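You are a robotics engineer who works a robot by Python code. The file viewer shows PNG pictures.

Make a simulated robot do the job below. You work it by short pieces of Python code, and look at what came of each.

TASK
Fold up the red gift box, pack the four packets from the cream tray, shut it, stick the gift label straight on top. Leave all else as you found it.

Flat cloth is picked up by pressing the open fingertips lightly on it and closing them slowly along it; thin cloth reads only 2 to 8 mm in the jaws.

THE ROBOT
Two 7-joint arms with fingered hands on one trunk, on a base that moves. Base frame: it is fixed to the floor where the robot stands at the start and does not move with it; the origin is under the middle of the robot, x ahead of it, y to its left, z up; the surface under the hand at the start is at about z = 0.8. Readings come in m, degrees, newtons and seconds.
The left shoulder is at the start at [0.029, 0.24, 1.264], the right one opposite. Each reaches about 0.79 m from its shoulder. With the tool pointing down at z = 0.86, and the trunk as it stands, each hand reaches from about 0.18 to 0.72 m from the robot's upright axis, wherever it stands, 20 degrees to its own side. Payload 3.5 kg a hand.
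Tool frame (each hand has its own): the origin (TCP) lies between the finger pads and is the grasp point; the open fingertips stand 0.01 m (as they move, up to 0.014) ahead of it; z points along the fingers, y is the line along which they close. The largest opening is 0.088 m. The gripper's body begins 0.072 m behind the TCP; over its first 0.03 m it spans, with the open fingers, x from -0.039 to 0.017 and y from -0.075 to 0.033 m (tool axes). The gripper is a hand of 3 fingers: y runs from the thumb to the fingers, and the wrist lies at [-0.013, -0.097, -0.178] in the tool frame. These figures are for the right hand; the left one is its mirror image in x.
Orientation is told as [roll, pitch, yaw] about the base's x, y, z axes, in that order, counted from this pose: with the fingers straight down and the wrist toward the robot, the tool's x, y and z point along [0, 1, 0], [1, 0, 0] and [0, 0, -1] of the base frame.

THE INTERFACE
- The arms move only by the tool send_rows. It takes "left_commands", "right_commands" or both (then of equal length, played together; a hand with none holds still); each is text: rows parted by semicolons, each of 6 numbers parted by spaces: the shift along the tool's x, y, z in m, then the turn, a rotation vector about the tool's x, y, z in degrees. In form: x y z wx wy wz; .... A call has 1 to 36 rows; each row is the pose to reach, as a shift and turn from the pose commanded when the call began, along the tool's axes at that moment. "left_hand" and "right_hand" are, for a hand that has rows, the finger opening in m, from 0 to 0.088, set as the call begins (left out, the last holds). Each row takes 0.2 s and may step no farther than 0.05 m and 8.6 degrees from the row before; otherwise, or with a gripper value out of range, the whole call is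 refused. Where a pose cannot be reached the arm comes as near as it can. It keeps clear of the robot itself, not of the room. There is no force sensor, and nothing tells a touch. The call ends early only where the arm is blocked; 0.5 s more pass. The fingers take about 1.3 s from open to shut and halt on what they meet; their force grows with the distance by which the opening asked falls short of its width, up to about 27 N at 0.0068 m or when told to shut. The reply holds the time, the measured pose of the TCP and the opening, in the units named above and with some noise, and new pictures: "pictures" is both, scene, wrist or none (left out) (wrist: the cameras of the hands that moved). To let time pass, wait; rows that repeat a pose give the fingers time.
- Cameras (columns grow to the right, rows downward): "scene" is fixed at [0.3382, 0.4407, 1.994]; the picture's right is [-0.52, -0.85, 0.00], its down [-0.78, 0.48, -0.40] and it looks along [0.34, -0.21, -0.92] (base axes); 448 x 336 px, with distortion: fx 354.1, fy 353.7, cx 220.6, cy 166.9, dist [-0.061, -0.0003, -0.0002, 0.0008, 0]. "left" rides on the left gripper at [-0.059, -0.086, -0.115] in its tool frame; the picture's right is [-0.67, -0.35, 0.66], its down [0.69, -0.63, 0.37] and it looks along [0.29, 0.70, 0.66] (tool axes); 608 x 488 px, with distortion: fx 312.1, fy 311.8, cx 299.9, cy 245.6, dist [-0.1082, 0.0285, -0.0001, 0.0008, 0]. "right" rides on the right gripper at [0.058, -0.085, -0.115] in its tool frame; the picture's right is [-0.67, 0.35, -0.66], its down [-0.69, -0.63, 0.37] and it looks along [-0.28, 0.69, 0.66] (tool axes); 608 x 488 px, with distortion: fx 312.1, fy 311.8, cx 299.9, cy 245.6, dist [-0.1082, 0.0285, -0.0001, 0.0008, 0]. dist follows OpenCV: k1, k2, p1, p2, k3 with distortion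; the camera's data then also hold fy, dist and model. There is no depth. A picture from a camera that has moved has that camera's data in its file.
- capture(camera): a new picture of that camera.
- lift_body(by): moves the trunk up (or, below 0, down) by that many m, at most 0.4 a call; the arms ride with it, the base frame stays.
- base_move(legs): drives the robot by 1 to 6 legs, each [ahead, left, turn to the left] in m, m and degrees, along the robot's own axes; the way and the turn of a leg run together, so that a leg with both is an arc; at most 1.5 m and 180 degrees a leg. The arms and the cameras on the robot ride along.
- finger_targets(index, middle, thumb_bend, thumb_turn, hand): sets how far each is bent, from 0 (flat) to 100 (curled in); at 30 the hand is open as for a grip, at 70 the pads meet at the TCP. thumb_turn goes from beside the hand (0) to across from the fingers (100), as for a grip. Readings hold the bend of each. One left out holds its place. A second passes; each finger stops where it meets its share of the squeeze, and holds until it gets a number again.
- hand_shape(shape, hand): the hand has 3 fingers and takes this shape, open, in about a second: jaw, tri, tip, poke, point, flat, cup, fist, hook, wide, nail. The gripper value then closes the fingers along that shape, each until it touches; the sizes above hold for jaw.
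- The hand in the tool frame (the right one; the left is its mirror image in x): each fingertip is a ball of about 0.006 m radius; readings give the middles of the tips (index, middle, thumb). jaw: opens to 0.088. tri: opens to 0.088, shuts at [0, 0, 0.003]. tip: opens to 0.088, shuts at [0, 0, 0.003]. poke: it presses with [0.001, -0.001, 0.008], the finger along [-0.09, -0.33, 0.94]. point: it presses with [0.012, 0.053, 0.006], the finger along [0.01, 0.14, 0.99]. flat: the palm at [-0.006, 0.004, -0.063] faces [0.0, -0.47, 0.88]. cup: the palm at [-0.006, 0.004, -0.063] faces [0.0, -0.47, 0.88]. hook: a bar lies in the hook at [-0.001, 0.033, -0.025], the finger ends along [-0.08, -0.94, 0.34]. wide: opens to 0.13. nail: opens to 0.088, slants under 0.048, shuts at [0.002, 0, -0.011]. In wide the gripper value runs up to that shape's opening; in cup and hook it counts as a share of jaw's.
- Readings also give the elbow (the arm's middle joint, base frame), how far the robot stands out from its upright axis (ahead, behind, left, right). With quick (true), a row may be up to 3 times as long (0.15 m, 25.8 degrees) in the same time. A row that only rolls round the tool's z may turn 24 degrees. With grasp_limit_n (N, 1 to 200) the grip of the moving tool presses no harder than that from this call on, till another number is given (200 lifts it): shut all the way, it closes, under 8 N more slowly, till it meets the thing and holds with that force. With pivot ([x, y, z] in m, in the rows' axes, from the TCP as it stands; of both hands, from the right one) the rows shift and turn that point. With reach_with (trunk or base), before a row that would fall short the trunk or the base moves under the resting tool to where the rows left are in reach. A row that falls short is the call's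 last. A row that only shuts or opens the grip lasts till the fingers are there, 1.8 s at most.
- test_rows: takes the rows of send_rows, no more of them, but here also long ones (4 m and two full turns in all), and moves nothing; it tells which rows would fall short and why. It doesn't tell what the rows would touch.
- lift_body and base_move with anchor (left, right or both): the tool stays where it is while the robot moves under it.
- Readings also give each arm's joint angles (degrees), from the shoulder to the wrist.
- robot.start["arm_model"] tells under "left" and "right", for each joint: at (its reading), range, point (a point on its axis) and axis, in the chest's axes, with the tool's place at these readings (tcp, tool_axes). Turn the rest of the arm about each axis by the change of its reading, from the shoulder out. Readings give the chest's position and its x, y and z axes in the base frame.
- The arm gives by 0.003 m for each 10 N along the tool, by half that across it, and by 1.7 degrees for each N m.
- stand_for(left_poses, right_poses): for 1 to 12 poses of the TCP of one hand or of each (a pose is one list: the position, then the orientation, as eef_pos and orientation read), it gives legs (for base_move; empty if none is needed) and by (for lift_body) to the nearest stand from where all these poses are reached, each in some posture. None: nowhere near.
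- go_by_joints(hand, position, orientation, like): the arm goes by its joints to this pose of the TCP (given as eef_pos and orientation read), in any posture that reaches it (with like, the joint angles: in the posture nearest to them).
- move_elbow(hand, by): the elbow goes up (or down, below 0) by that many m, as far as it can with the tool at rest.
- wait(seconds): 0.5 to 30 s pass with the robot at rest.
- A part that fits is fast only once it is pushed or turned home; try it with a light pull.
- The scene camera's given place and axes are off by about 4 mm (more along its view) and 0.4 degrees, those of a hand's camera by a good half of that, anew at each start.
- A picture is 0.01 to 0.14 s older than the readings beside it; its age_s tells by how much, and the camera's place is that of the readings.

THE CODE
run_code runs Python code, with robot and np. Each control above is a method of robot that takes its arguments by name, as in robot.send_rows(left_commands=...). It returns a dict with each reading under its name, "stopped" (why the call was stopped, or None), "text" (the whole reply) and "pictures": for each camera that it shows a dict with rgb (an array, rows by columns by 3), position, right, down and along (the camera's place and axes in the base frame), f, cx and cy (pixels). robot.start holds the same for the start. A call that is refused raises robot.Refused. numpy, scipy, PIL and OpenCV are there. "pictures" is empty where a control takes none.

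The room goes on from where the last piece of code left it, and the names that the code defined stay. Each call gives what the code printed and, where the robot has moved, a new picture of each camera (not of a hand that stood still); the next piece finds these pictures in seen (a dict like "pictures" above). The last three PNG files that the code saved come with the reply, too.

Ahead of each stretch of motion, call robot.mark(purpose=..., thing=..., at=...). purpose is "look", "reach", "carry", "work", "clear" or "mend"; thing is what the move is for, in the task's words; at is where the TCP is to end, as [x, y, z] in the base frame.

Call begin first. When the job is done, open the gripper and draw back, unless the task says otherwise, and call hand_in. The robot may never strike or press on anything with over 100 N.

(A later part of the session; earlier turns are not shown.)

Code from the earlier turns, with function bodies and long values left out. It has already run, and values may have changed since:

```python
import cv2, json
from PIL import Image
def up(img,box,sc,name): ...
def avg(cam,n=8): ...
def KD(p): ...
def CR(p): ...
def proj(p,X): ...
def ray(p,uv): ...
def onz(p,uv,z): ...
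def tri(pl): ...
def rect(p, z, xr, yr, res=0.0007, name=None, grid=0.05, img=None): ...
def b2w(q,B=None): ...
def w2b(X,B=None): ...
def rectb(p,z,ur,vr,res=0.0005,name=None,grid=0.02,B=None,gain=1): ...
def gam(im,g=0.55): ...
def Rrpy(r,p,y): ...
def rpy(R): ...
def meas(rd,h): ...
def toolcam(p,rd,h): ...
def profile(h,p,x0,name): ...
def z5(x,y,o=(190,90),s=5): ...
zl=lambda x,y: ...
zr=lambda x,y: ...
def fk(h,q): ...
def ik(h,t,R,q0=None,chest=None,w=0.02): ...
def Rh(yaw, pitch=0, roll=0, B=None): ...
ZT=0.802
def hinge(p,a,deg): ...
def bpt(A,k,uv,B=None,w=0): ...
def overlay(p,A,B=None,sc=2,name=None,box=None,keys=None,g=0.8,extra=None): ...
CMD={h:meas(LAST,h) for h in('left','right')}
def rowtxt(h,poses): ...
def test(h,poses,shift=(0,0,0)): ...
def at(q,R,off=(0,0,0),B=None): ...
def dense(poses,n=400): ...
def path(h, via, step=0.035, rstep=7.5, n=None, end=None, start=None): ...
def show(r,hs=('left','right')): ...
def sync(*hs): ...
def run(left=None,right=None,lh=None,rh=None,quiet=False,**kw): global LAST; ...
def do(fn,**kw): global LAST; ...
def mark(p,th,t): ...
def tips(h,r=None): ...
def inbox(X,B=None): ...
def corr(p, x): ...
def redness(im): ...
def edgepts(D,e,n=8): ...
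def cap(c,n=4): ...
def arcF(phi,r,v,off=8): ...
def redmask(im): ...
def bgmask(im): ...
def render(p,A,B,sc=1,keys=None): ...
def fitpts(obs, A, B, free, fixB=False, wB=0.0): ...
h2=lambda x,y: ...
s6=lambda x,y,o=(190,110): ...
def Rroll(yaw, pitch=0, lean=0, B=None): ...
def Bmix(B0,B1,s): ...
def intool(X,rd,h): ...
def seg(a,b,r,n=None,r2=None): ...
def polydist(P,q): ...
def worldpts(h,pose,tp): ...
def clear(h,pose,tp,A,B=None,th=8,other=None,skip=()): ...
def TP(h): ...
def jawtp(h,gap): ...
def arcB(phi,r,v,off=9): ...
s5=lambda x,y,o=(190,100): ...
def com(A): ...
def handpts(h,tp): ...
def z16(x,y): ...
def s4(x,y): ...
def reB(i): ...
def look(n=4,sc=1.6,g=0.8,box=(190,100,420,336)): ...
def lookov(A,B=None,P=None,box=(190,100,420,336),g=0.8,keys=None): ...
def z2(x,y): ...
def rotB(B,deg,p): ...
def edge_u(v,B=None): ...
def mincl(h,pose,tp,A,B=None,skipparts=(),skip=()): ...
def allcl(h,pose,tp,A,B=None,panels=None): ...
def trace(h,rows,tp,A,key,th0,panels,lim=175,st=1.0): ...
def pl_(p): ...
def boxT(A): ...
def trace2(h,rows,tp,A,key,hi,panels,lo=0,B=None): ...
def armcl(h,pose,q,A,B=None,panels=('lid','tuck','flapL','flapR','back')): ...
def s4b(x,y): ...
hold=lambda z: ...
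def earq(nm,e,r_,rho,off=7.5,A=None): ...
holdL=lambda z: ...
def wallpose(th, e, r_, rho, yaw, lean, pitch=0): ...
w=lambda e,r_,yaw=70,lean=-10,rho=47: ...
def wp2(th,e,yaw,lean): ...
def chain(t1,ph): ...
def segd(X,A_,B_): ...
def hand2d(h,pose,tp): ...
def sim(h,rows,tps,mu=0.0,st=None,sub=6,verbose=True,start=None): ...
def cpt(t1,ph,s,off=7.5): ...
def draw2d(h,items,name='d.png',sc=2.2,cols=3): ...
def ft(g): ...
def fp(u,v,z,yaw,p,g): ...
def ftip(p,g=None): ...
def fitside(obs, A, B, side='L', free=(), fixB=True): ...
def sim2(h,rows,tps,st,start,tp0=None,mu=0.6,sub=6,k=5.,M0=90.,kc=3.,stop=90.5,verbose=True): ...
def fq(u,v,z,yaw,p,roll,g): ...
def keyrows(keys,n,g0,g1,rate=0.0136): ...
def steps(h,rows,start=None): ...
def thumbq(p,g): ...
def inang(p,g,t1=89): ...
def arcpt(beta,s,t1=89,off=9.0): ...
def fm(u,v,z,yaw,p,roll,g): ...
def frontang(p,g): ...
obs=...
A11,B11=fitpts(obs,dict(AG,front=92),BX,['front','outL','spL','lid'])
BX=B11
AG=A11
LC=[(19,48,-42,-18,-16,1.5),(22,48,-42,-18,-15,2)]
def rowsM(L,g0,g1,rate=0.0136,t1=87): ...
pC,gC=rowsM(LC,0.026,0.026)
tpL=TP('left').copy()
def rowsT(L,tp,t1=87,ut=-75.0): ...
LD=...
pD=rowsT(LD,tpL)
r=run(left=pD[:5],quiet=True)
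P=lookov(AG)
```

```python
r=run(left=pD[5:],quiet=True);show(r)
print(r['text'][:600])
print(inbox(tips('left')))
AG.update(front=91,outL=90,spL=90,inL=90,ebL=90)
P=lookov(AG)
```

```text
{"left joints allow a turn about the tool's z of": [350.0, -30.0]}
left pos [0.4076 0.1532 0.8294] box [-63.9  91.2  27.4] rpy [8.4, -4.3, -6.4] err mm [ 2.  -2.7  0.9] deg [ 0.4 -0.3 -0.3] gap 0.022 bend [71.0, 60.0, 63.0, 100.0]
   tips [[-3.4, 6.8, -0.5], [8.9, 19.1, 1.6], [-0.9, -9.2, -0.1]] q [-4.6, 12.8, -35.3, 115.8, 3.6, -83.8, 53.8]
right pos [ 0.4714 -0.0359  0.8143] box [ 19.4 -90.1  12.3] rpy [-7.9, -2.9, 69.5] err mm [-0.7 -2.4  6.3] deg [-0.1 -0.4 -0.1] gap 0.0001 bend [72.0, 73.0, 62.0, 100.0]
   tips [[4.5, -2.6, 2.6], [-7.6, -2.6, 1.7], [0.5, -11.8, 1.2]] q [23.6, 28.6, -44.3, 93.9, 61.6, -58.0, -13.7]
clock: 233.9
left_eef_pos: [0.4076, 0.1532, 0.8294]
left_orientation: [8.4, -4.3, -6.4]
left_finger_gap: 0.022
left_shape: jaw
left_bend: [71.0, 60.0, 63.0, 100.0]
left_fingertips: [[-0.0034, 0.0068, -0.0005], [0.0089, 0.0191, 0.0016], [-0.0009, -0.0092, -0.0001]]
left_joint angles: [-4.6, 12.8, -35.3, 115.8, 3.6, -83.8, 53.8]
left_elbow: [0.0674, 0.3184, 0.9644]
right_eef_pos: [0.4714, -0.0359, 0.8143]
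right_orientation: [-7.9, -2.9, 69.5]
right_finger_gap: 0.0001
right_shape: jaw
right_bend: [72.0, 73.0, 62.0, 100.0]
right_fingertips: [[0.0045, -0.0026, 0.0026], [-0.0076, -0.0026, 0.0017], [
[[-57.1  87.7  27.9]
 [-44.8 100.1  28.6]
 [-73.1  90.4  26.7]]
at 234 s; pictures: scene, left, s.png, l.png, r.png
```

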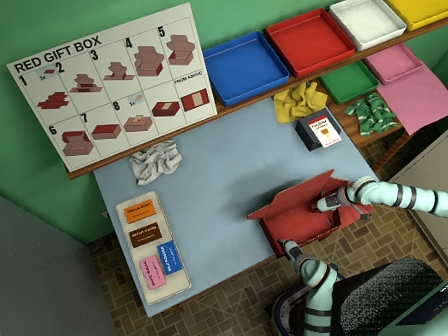

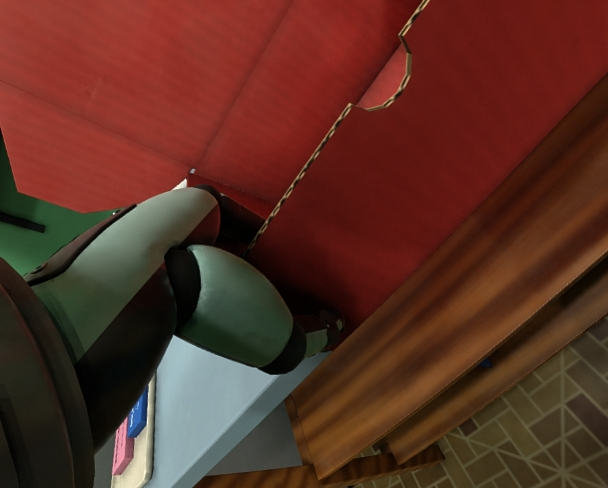

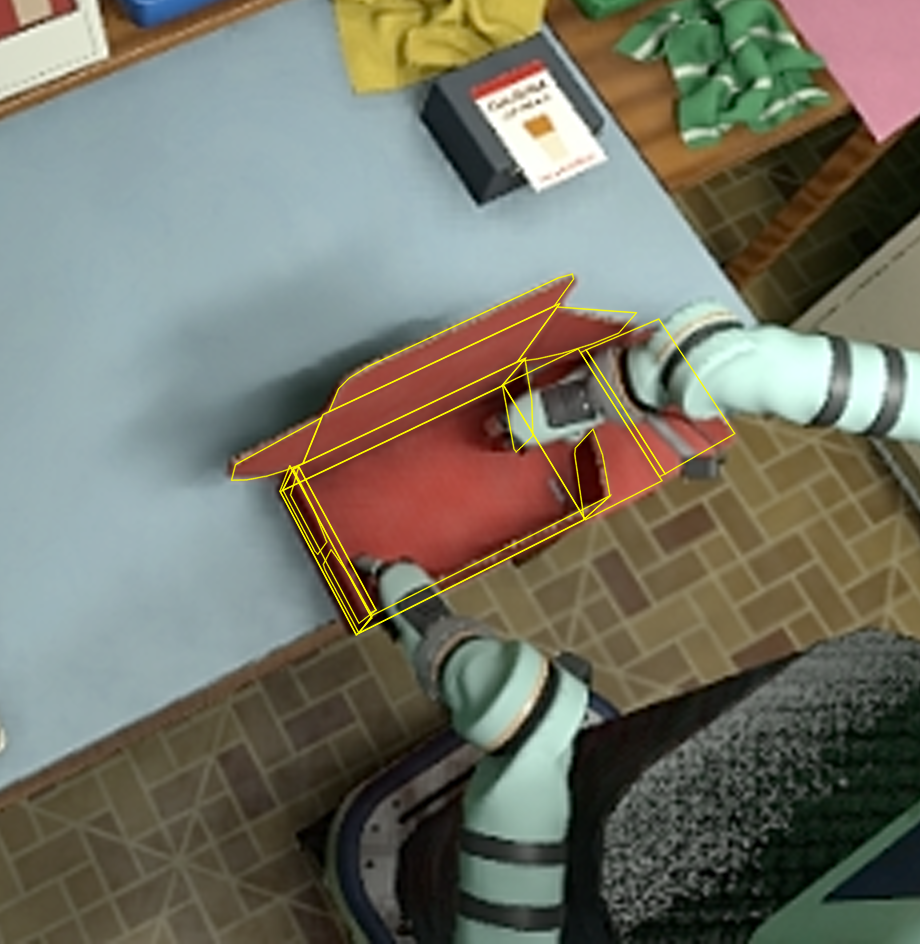

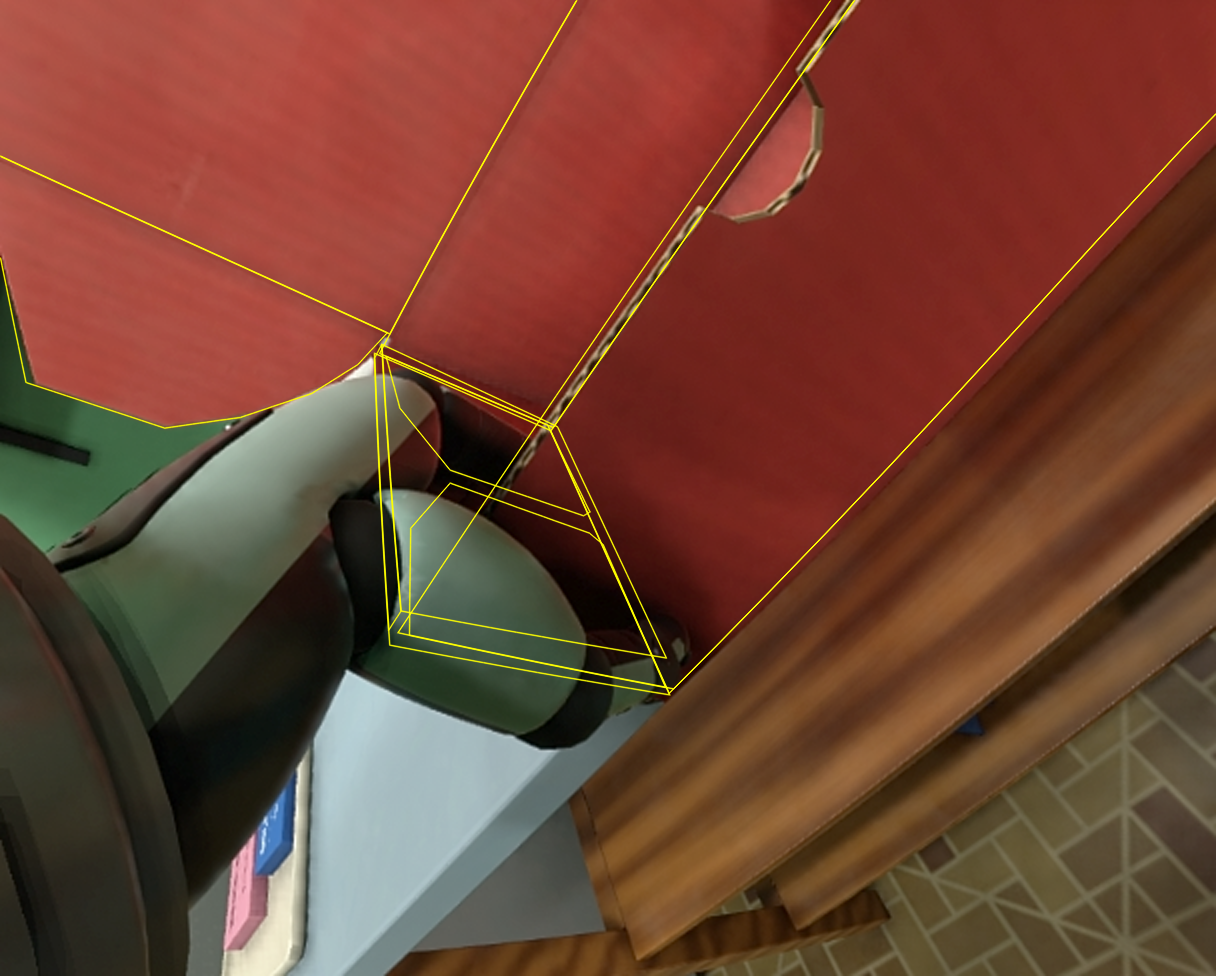

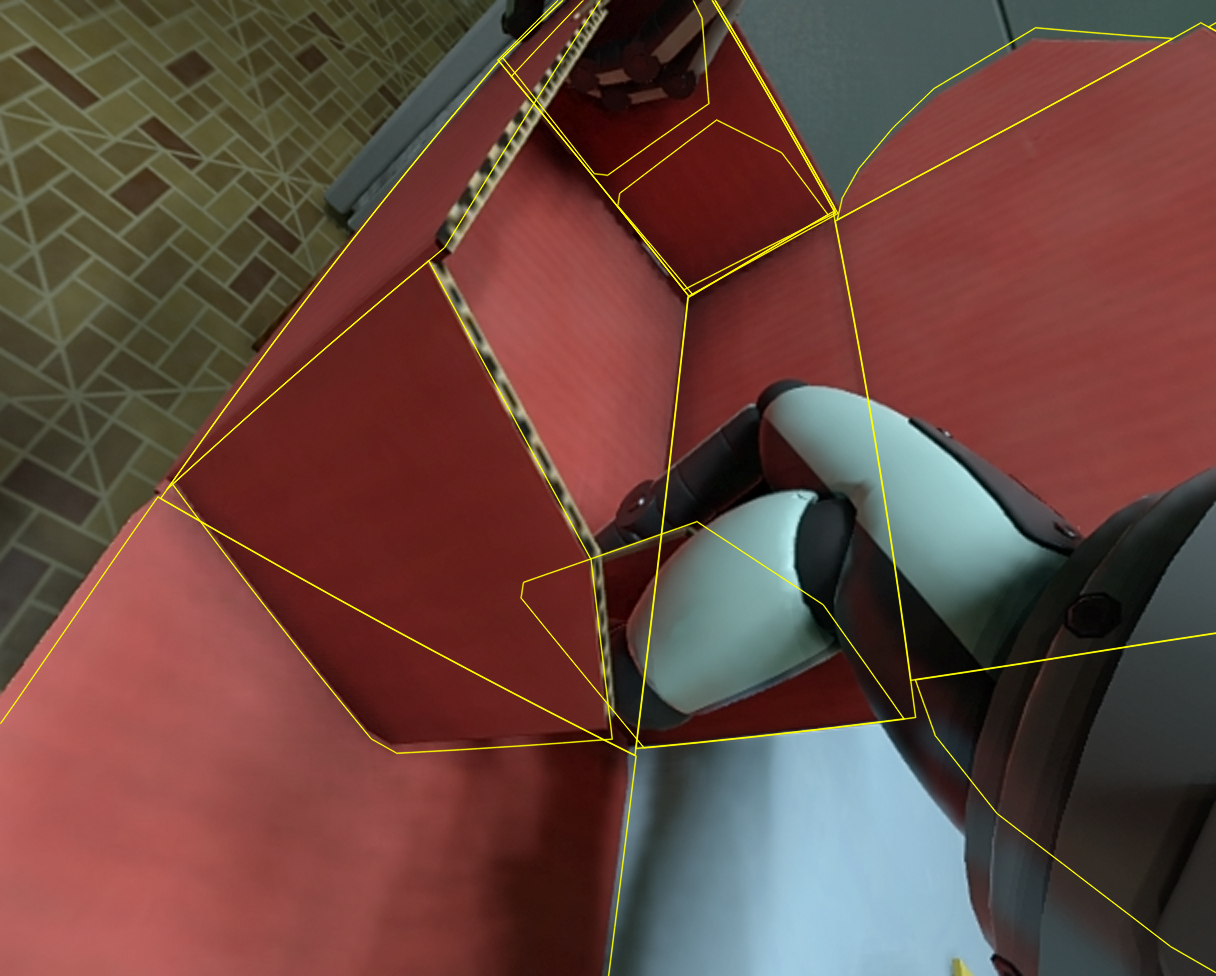

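```python
print(r['text'][600:])
pr=cap('right',12)
up(gam(pr['rgb'],0.5),(250,10,430,170),7,'r.png')
ps=cap('scene',12)
up(gam(ps['rgb'],0.7),(245,200,305,270),14,'s.png')
```

```text
0.0005, -0.0118, 0.0012]]
right_joint angles: [23.6, 28.6, -44.3, 93.9, 61.6, -58.0, -13.7]
right_elbow: [0.2189, -0.3254, 1.0172]
left joints allow a turn about the tool's z of: [350.0, -30.0]
trunk travel left (down, up): [-0.338, 0.116]
robot x, y, heading: [0.0592, 0.0288, 0.0]
stands out: [0.437, 0.259, 0.356, 0.434]
chest position: [0.0378, 0.0287, 1.2631]
chest axes: [[0.9993, -0.0001, -0.0365], [0.0001, 1.0, 0.0011], [0.0365, -0.0011, 0.9993]]
at 234 s; pictures: r.png, s.png
```

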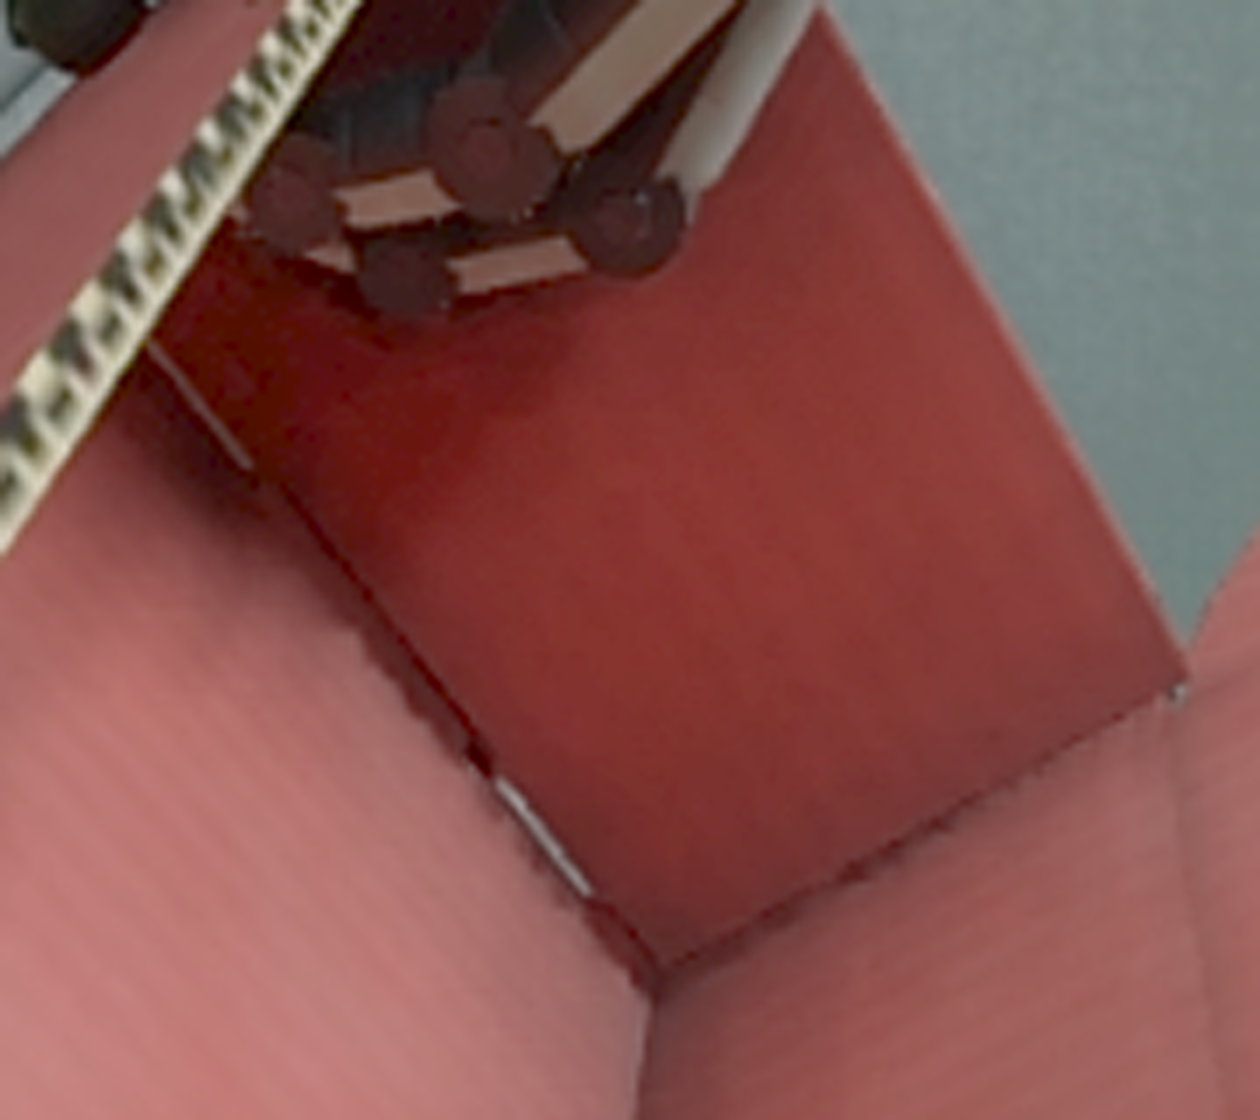

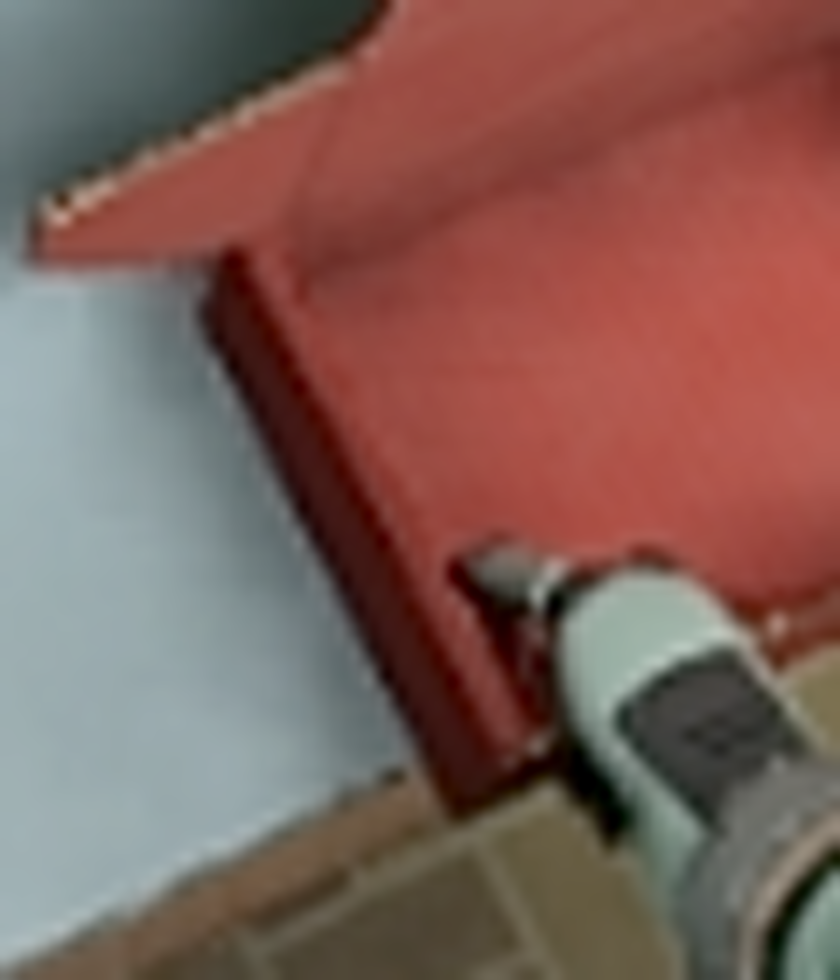

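```python
t,R=CMD['left']
rows=[(t+np.array([0,0,-d]),R) for d in (0.0035,0.007)]
mark('work','left inner wall of the red gift box',rows[-1][0])
r=run(left=rows,quiet=True);show(r)
print([l for l in r['text'].split('\n') if not l.startswith(('left_','right_','chest','stands','trunk','robot x'))])
print(inbox(tips('left')))
pr2=cap('right',12)
a=cv2.resize(gam(pr['rgb'],0.5)[30:170,255:430],None,fx=5,fy=5,interpolation=cv2.INTER_CUBIC);b=cv2.resize(gam(pr2['rgb'],0.5)[30:170,255:430],None,fx=5,fy=5,interpolation=cv2.INTER_CUBIC)
Image.fromarray(np.hstack([a,b])).save('r.png')
```

```text
{"left joints allow a turn about the tool's z of": [350.0, -30.0]}
left pos [0.4059 0.1521 0.8203] box [-65.5  90.   18.3] rpy [8.4, -4.3, -6.4] err mm [ 0.3 -3.8 -1.2] deg [ 0.4 -0.3 -0.3] gap 0.0235 bend [71.0, 58.0, 63.0, 100.0]
   tips [[-3.4, 6.8, -0.5], [9.6, 20.8, 1.7], [-2.2, -6.9, 0.0]] q [-4.6, 13.2, -35.6, 114.3, 2.7, -82.0, 54.2]
right pos [ 0.4714 -0.0356  0.8142] box [ 19.4 -89.8  12.2] rpy [-7.9, -2.9, 69.5] err mm [-0.7 -2.1  6.2] deg [-0.1 -0.4 -0.1] gap 0.0001 bend [72.0, 73.0, 62.0, 100.0]
   tips [[4.5, -2.6, 2.6], [-7.6, -2.6, 1.7], [0.5, -11.8, 1.2]] q [23.6, 28.6, -44.3, 93.9, 61.6, -58.0, -13.7]
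['clock: 234.7', "left joints allow a turn about the tool's z of: [350.0, -30.0]"]
[[-58.7  86.5  18.8]
 [-44.6  99.6  19.6]
 [-72.3  87.8  17.5]]
at 235 s; pictures: scene, left, r.png
```

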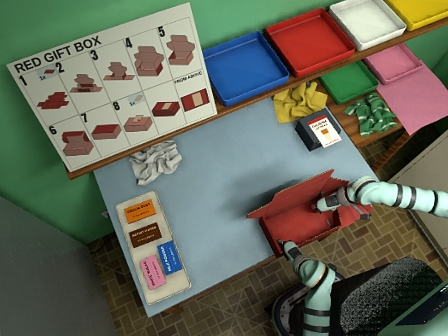

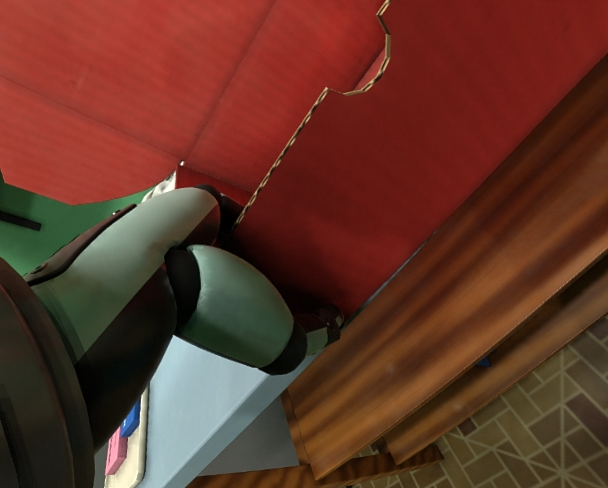

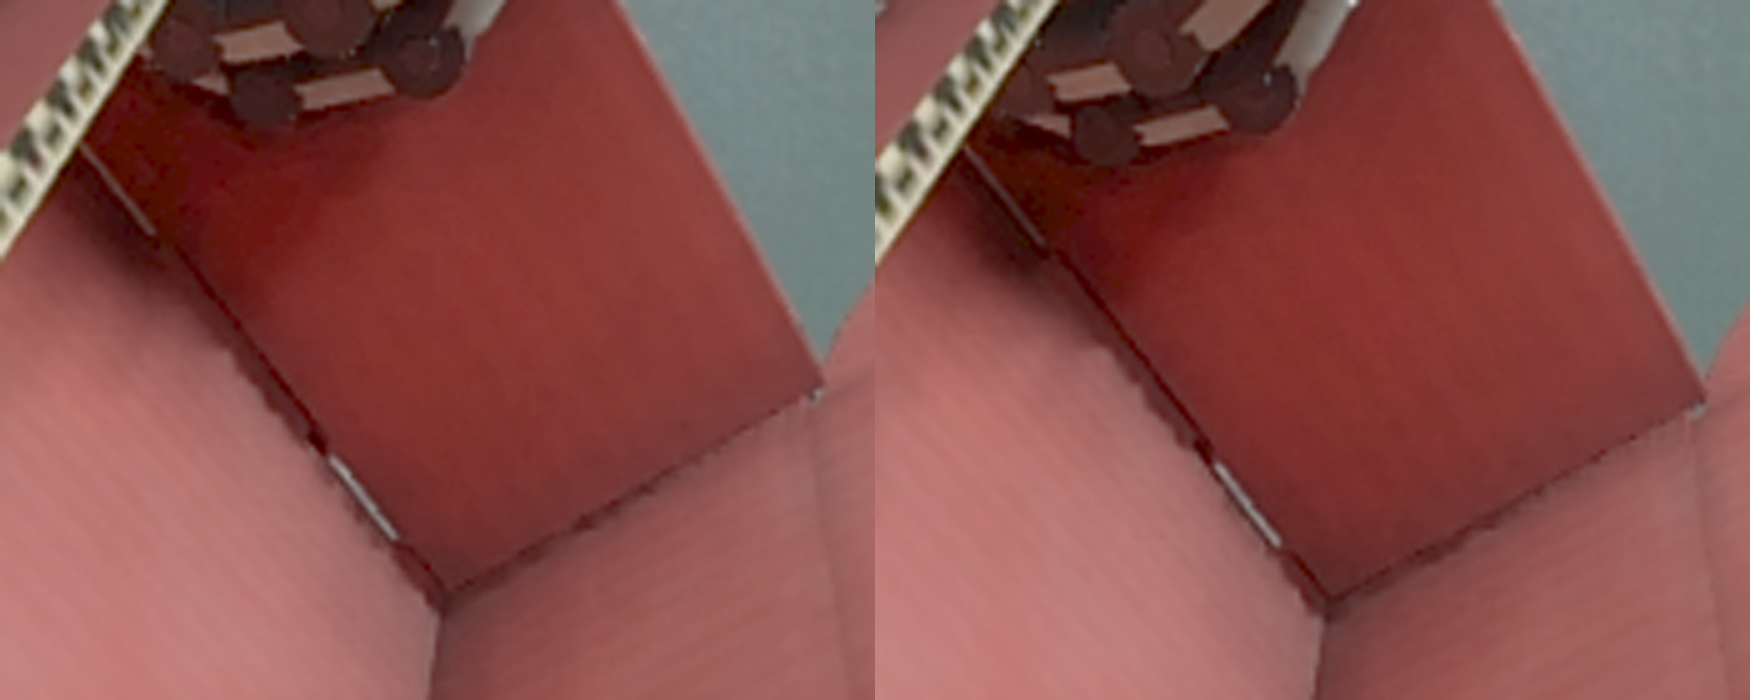

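```python
pl=cap('left',12)
up(gam(pl['rgb'],0.55),(150,130,290,240),9,'l.png')
overlay(pl,AG,None,4,'s.png',(120,0,420,260),keys=['inL','spL','outL','front','back','lid'],g=0.55)
print(inbox(pl['position']),inbox(pr2['position']))
Xs=np.vstack([b2w([[0.0215,0.1045,ZT+.00125],[0.049,0.1045,ZT+.00125],[0.0215,0.1095,ZT+.00125],[0.049,0.1095,ZT+.00125],[0.0662,0.1045,ZT+.00125],[0.0662,0.08,ZT+.00125],[0.0662,0.0,ZT+.00125]])])
overlay(pr2,AG,None,10,'r.png',(290,80,370,170),keys=['inL'],g=0.5,extra=Xs)
```

```text
[-151.8   21.4  115.7] [ -75.6 -161.5  116.4]
at 235 s; pictures: l.png, s.png, r.png
```

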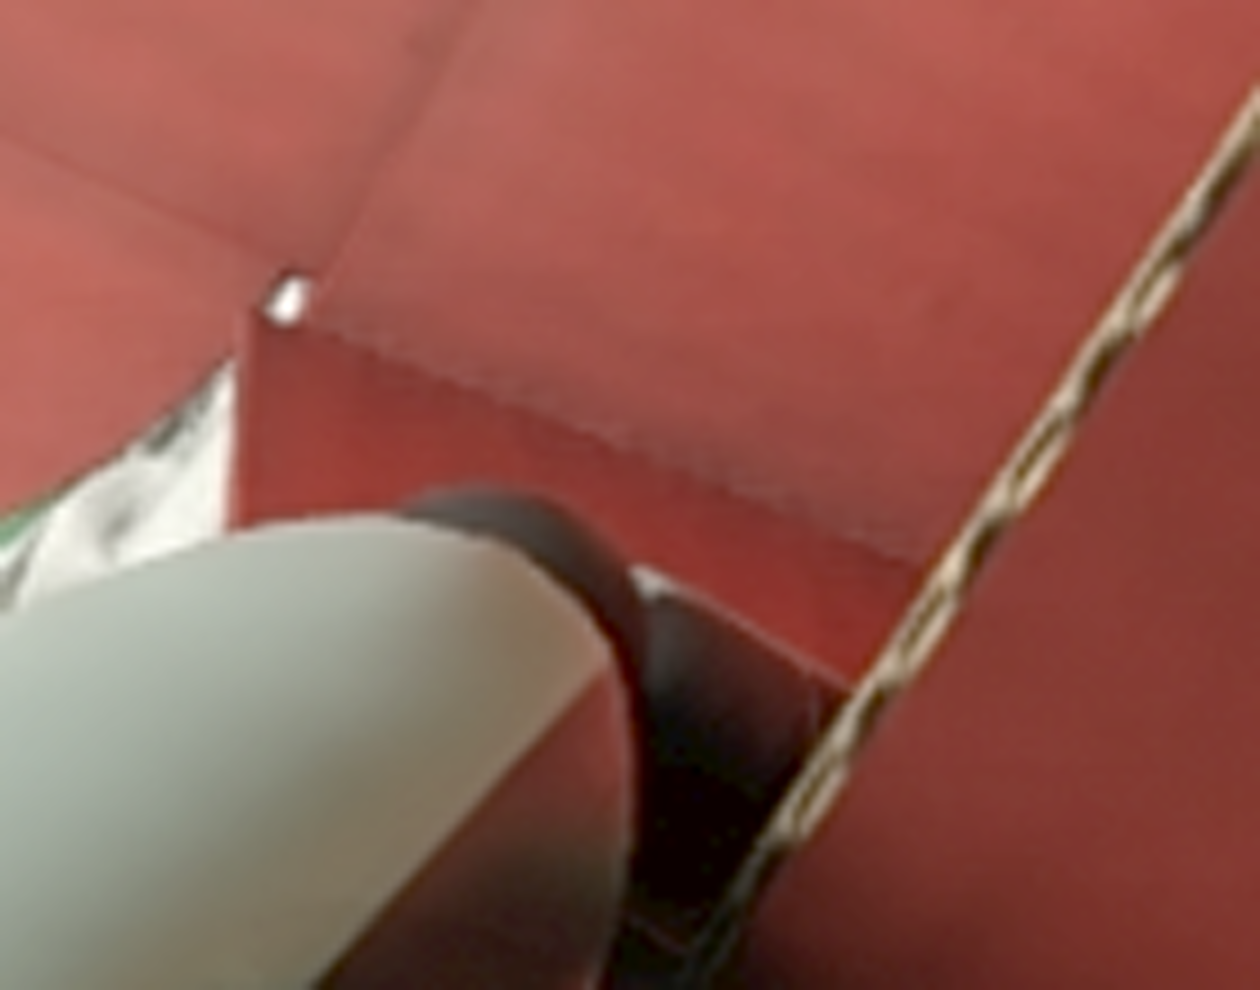

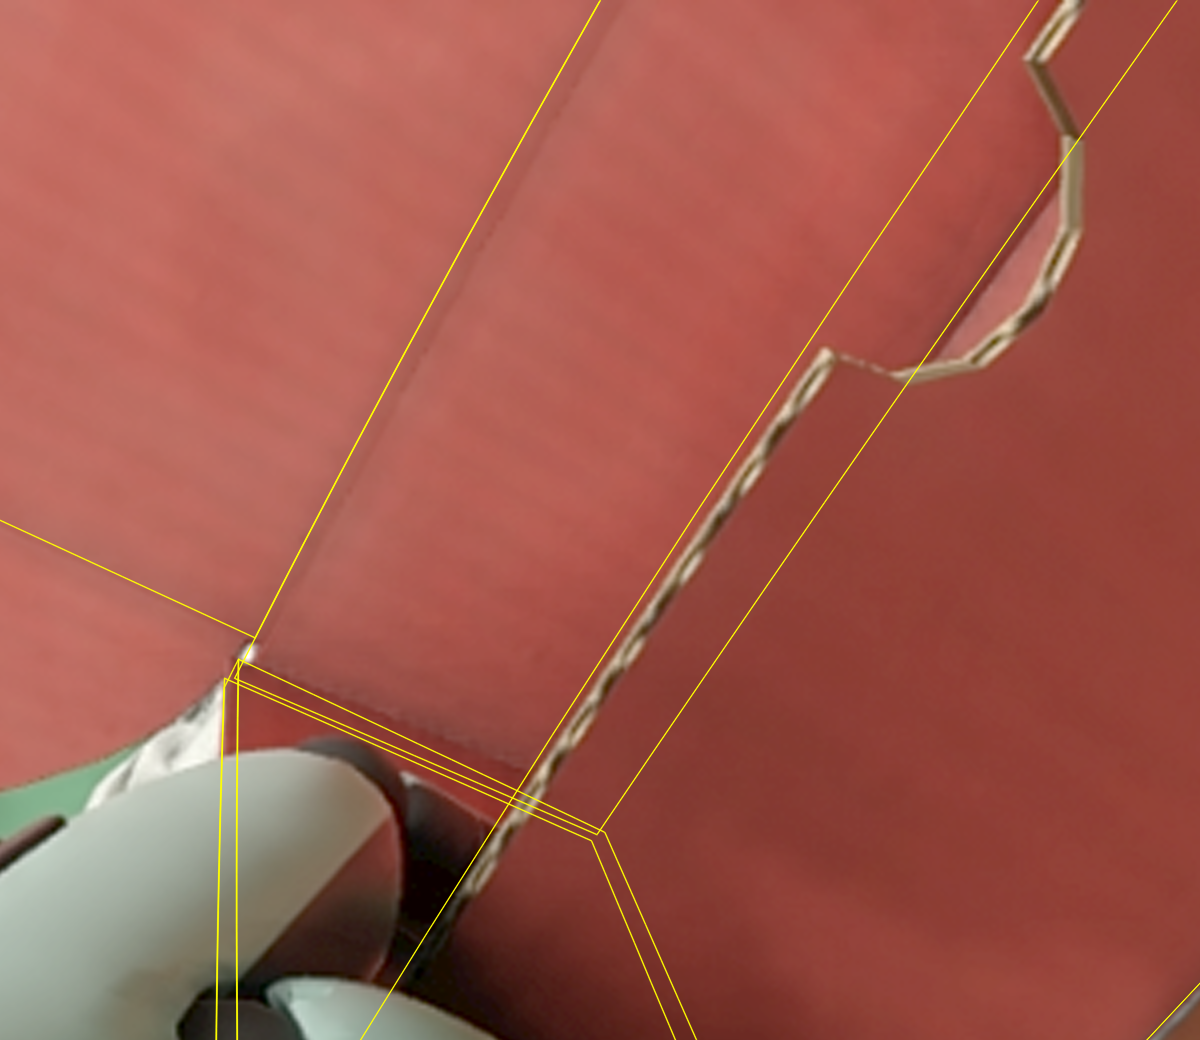

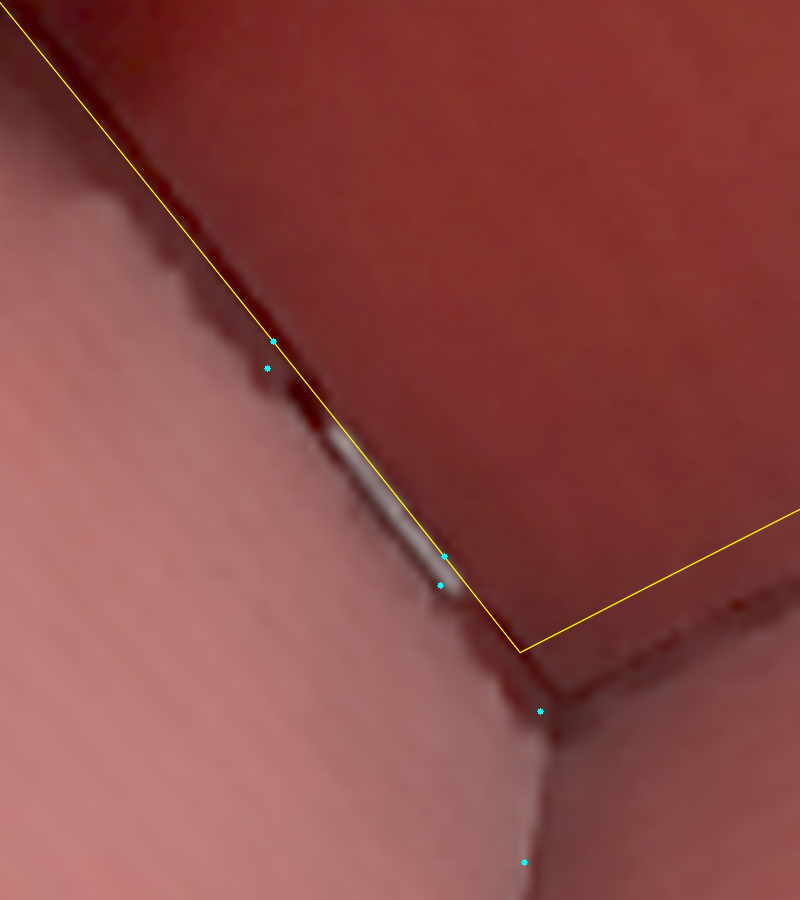

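```python
up(gam(pl['rgb'],0.55),(0,0,608,488),2,'l.png')
def o4(x,y): return np.array([120+(x+0.5)/4-0.5,(y+0.5)/4-0.5])
def o9(x,y): return np.array([150+(x+0.5)/9-0.5,130+(y+0.5)/9-0.5])
for w in (14,16,18):
    obs=[(pl,o4(1030,60),'front',(-146,-w)),(pl,o4(826,350),'front',(-146,w)),(pl,o4(470,890),'front',((-146,0),(-146,100))),
     (pl,o4(1000,275),'base',((66.2,0),(66.2,100)),1.25),(pl,o9(455,30),'back',((146,0),(146,100)),1.25),(pl,o9(345,235),'back',((146,0),(146,100)),1.25),(pl,o4(620,10),'back',((146,0),(146,100)),1.25),
     (pl,o9(10,142),'lid',((150,102),(270,102)),1.25),(pl,o9(250,250),'lid',((150,102),(270,102)),1.25),
     (pl,np.array([600,62.]),'base',((-68.7,0),(-68.7,100)),-1),(pl,np.array([400,264.]),'base',((-68.7,0),(-68.7,100)),-1)]
    A12,B12=fitpts(obs,AG,BX,['front'])
    for q in (o9(320,330),o9(620,445),o9(915,565)):
        d=ray(pl,q)[0];c=pl['position'];a=inbox(c,B12);b=inbox(c+d*0.2,B12);print([(a+(b-a)*(u-a[0])/(b[0]-a[0])).round(1) for u in (61,64)])
    print('tips',inbox(tips('left'),B12))
```

```text
c [0.4613 0.0597] yaw -8.08 {'front': 88.9} res [3.5 3.7 0.6 2.3 2.  1.9 2.6 0.  0.2 0.5 1.3]
[array([ 61. , 104.3,  75.3]), array([ 64. , 105.6,  74.8])]
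[array([ 61. , 102.7,  50.1]), array([ 64. , 103.9,  49.2])]
[array([ 61. , 101.3,  22.5]), array([ 64. , 102.5,  21.2])]
tips [[-60.9  80.5  18.8]
 [-47.3  94.   19.6]
 [-74.6  81.3  17.5]]
c [0.4614 0.06  ] yaw -8.19 {'front': 88.8} res [5.  6.1 0.6 2.3 2.  2.  2.6 0.  0.2 0.5 1.2]
[array([ 61. , 104.4,  75.3]), array([ 64. , 105.7,  74.7])]
[array([ 61. , 102.6,  50. ]), array([ 64. , 103.9,  49.1])]
[array([ 61. , 101.3,  22.4]), array([ 64. , 102.6,  21.1])]
tips [[-61.2  80.1  18.8]
 [-47.6  93.7  19.6]
 [-74.8  80.9  17.5]]
c [0.4615 0.0602] yaw -8.3 {'front': 88.7} res [6.7 8.5 0.6 2.3 2.1 2.  2.6 0.  0.2 0.6 1.1]
[array([ 61. , 104.3,  75.2]), array([ 64. , 105.6,  74.7])]
[array([ 61. , 102.6,  49.9]), array([ 64. , 103.9,  49. ])]
[array([ 61. , 101.3,  22.3]), array([ 64. , 102.5,  21. ])]
tips [[-61.3  79.7  18.8]
 [-47.8  93.4  19.6]
 [-75.   80.5  17.5]]
at 235 s; pictures: l.png
```

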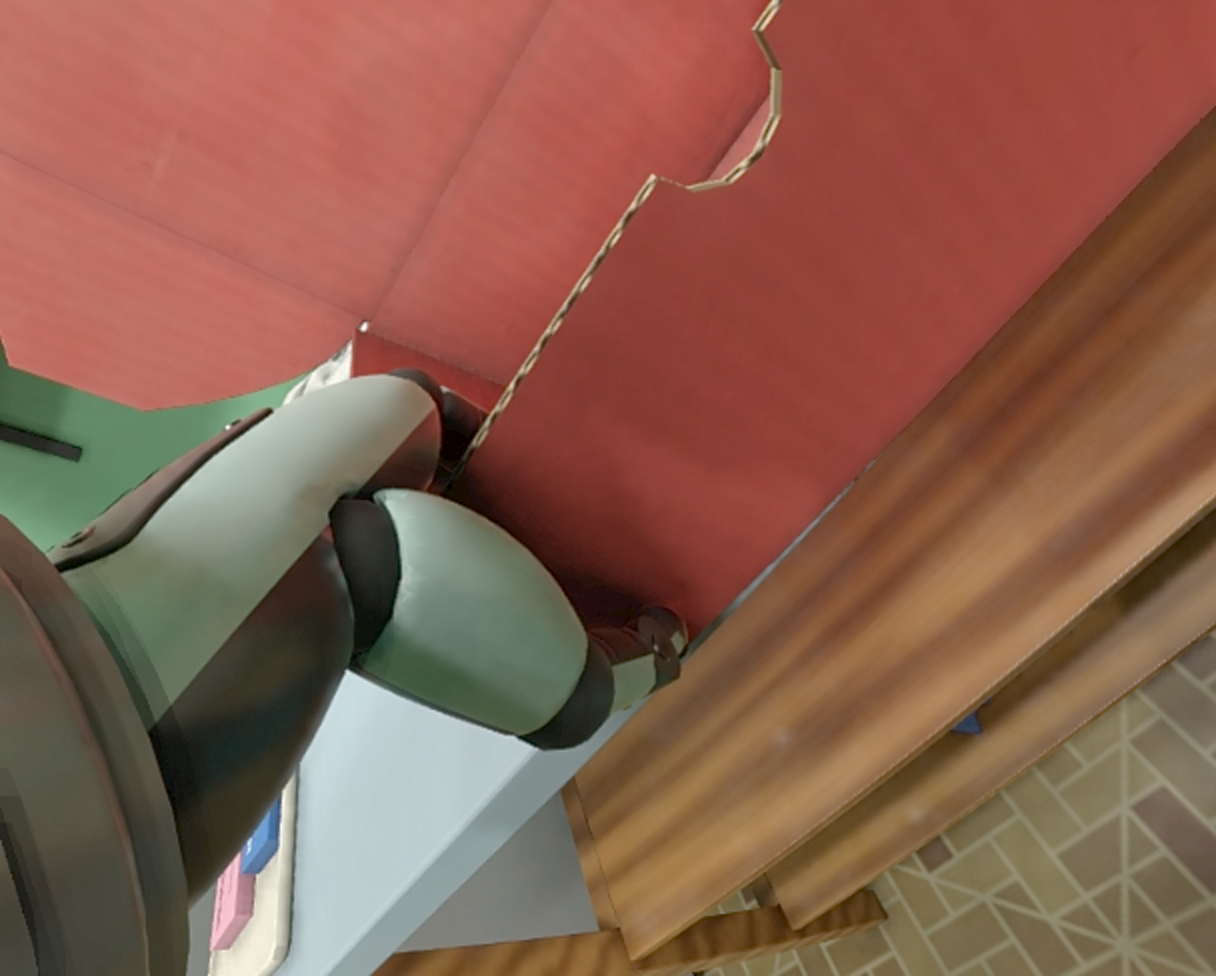

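```python
ev=np.array([-np.sin(BX['a']),np.cos(BX['a']),0]);eu=np.array([np.cos(BX['a']),np.sin(BX['a']),0]);ez=np.array([0,0,1.])
t,R=CMD['left'];tr,Rr=CMD['right']
rowsL=[(t+ev*0.001+ez*0.001,R),(t+ev*0.003+ez*0.002,R),(t+ev*0.005+ez*0.002,R)]
rowsR=[(tr-ez*0.003,Rr)]*3
r=run(left=rowsL,right=rowsR,quiet=True);show(r)
print([l for l in r['text'].split('\n') if not l.startswith(('left_','right_','stands','trunk'))])
print(inbox(tips('left')))
pr3=cap('right',12);pl3=cap('left',12)
def sbs(ps,box,sc,name,g=0.5): Image.fromarray(np.hstack([cv2.resize(gam(p['rgb'],g)[box[1]:box[3],box[0]:box[2]],None,fx=sc,fy=sc,interpolation=cv2.INTER_CUBIC) for p in ps])).save(name)
sbs([pr2,pr3],(255,30,430,170),5,'r.png');sbs([pl,pl3],(150,130,290,240),6,'l.png')
```

```text
{"left joints allow a turn about the tool's z of": [350.0, -30.0], "right joints allow a turn about the tool's z of": [70.0, -280.0]}
left pos [0.4062 0.1558 0.8217] box [-65.6  93.7  19.7] rpy [8.2, -4.1, -6.5] err mm [ 0.  -5.1 -1.8] deg [ 0.2 -0.1 -0.5] gap 0.0235 bend [71.0, 56.0, 63.0, 100.0]
   tips [[-5.0, 8.4, 1.7], [9.3, 21.2, 1.8], [-2.0, -6.6, -0.5]] q [-4.7, 13.6, -35.1, 114.8, 3.6, -82.1, 53.7]
right pos [ 0.4726 -0.034   0.8149] box [ 20.4 -88.1  12.9] rpy [-7.9, -3.0, 69.5] err mm [ 0.5 -0.5  9.9] deg [-0.  -0.4 -0.1] gap 0.0001 bend [72.0, 73.0, 62.0, 100.0]
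   tips [[4.5, -2.6, 2.6], [-7.6, -2.6, 1.7], [0.5, -11.8, 1.2]] q [23.6, 28.4, -44.3, 93.9, 61.4, -57.9, -13.6]
['clock: 235.7', "left joints allow a turn about the tool's z of: [350.0, -30.0]", "right joints allow a turn about the tool's z of: [70.0, -280.0]", 'robot x, y, heading: [0.0592, 0.0288, 0.0]', 'chest position: [0.0381, 0.0285, 1.2631]', 'chest axes: [[0.9993, -0.0001, -0.0368], [0.0002, 1.0, 0.0013], [0.0367, -0.0013, 0.9993]]']
[[-57.   88.9  17.9]
 [-44.3 102.9  20.8]
 [-72.2  91.7  19.4]]
at 236 s; pictures: scene, r.png, l.png
```

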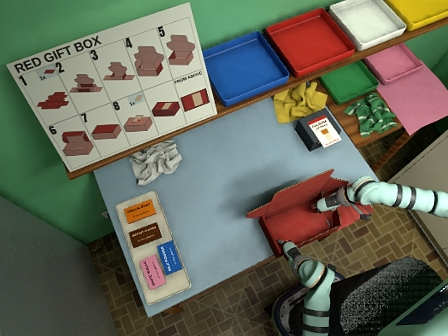

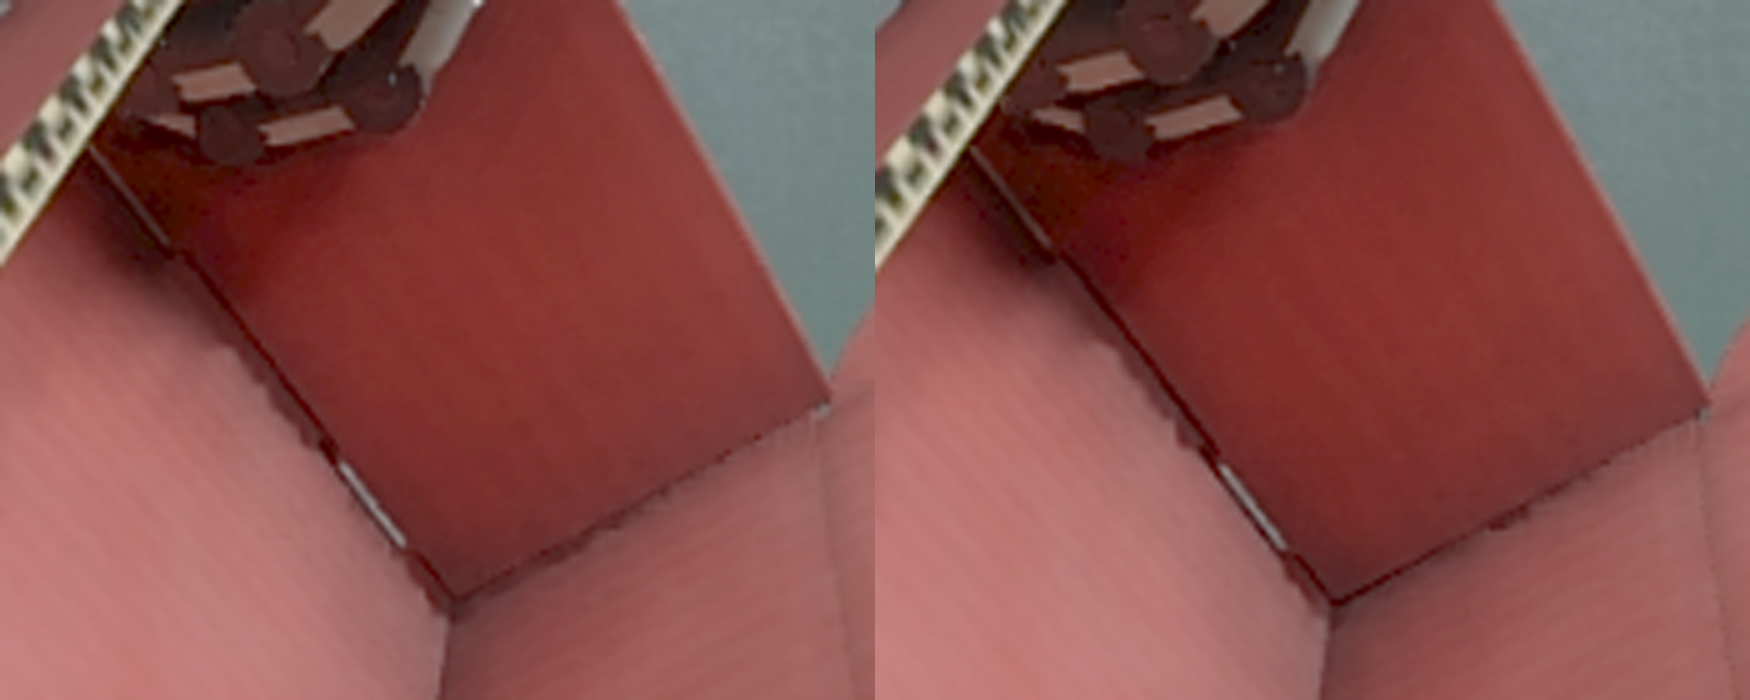

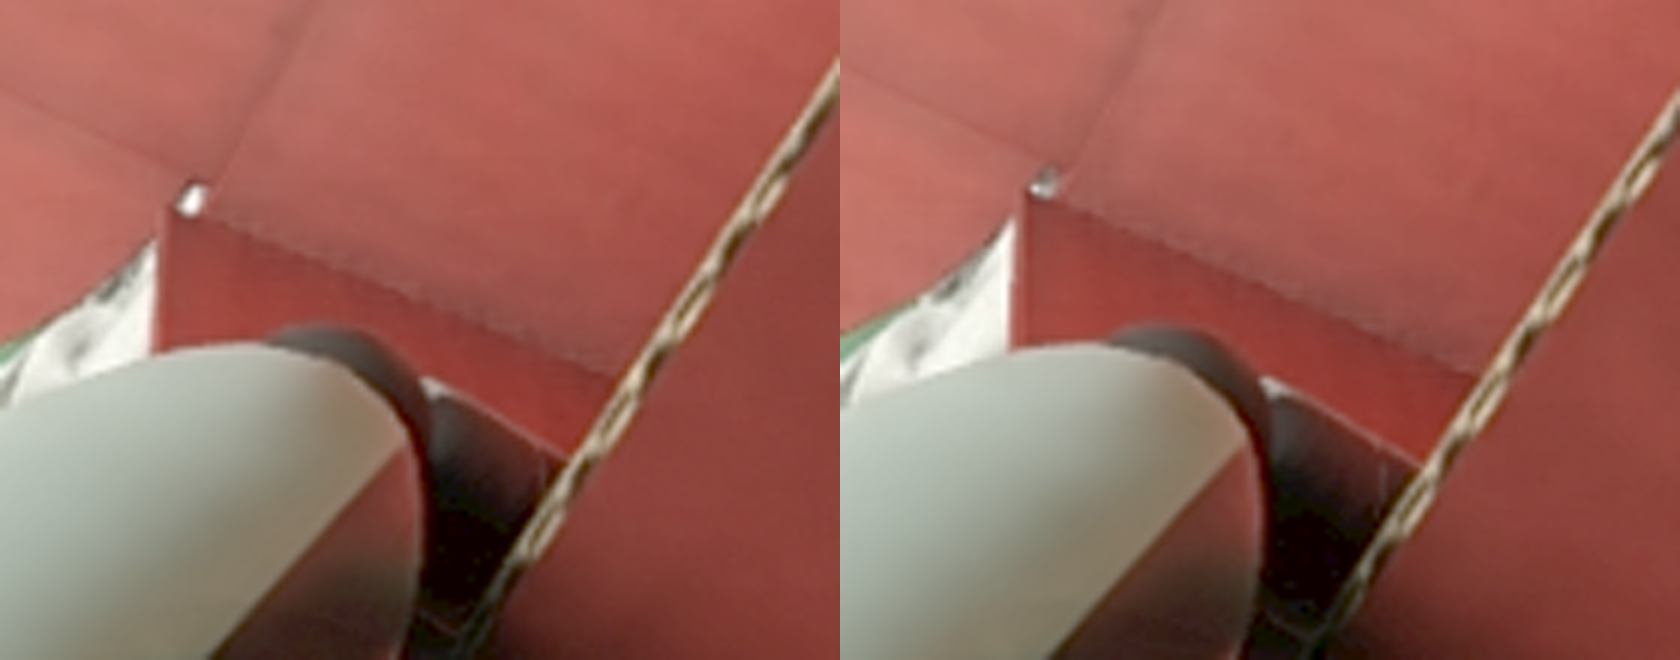

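```python
def edge_meas(pl,B,show_=True):
    g=pl['rgb'].astype(float);G_=cv2.GaussianBlur(g[...,1]/g[...,0],(0,0),0.8)
    out=[]
    for z in np.arange(72,24,-4.):
        vs=np.arange(96,112,0.2);X=b2w(np.c_[np.full(len(vs),0.063),vs/1000,np.full(len(vs),ZT+z/1000)],B);uv=proj(pl,X)
        from scipy.ndimage import map_coordinates
        pr_=map_coordinates(G_,[uv[:,1],uv[:,0]],order=1);d=np.gradient(pr_);out.append((z,vs[d.argmin()]))
    out=np.array(out);c=np.polyfit(out[:,0],out[:,1],1)
    o2=[]
    for z in np.arange(92,150,4.):
        vs=np.arange(94,110,0.2);X=b2w(np.c_[np.full(len(vs),0.064),vs/1000,np.full(len(vs),ZT+z/1000)],B);uv=proj(pl,X)
        pr_=map_coordinates(cv2.GaussianBlur(g[...,0],(0,0),1.0),[uv[:,1],uv[:,0]],order=1);pr_=pr_-np.linspace(pr_[0],pr_[-1],len(pr_));o2.append((z,vs[pr_.argmin()]))
    o2=np.array(o2);c2=np.polyfit(o2[:,0],o2[:,1],1)
    print('edge',out[:,1].round(1),'top',np.polyval(c,78).round(1),'bottom',np.polyval(c,0).round(1));print('crease',o2[:,1].round(1),'at 80',np.polyval(c2,80).round(1),'slope deg',np.degrees(c2[0]).round(1))
edge_meas(pl,B12);edge_meas(pl3,B12)
```

```text
code140:2: RuntimeWarning: divide by zero encountered in divide
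  g=pl['rgb'].astype(float);G_=cv2.GaussianBlur(g[...,1]/g[...,0],(0,0),0.8)
code140:2: RuntimeWarning: invalid value encountered in divide
  g=pl['rgb'].astype(float);G_=cv2.GaussianBlur(g[...,1]/g[...,0],(0,0),0.8)
edge [105.  104.6 104.4 104.4 103.8 103.6 103.4 103.  102.6 103.  102.4 102.4] top 105.3 bottom 100.5
crease [101.  101.6 101.2 101.  100.8 101.4 101.4 101.2 101.2 101.2 101.2 101.2 101.4 101.4 101. ] at 80 101.2 slope deg 0.1
edge [105.8 105.8 105.2 105.2 105.4 105.2 104.6 104.2 104.6 104.6 104.2 104.8] top 105.9 bottom 103.4
crease [101.6 102.  102.  101.6 101.4 102.2 102.  102.  101.8 102.  102.  102.  102.2 102.2 101.8] at 80 101.7 slope deg 0.3
at 236 s; pictures: none, as the robot has not moved
```

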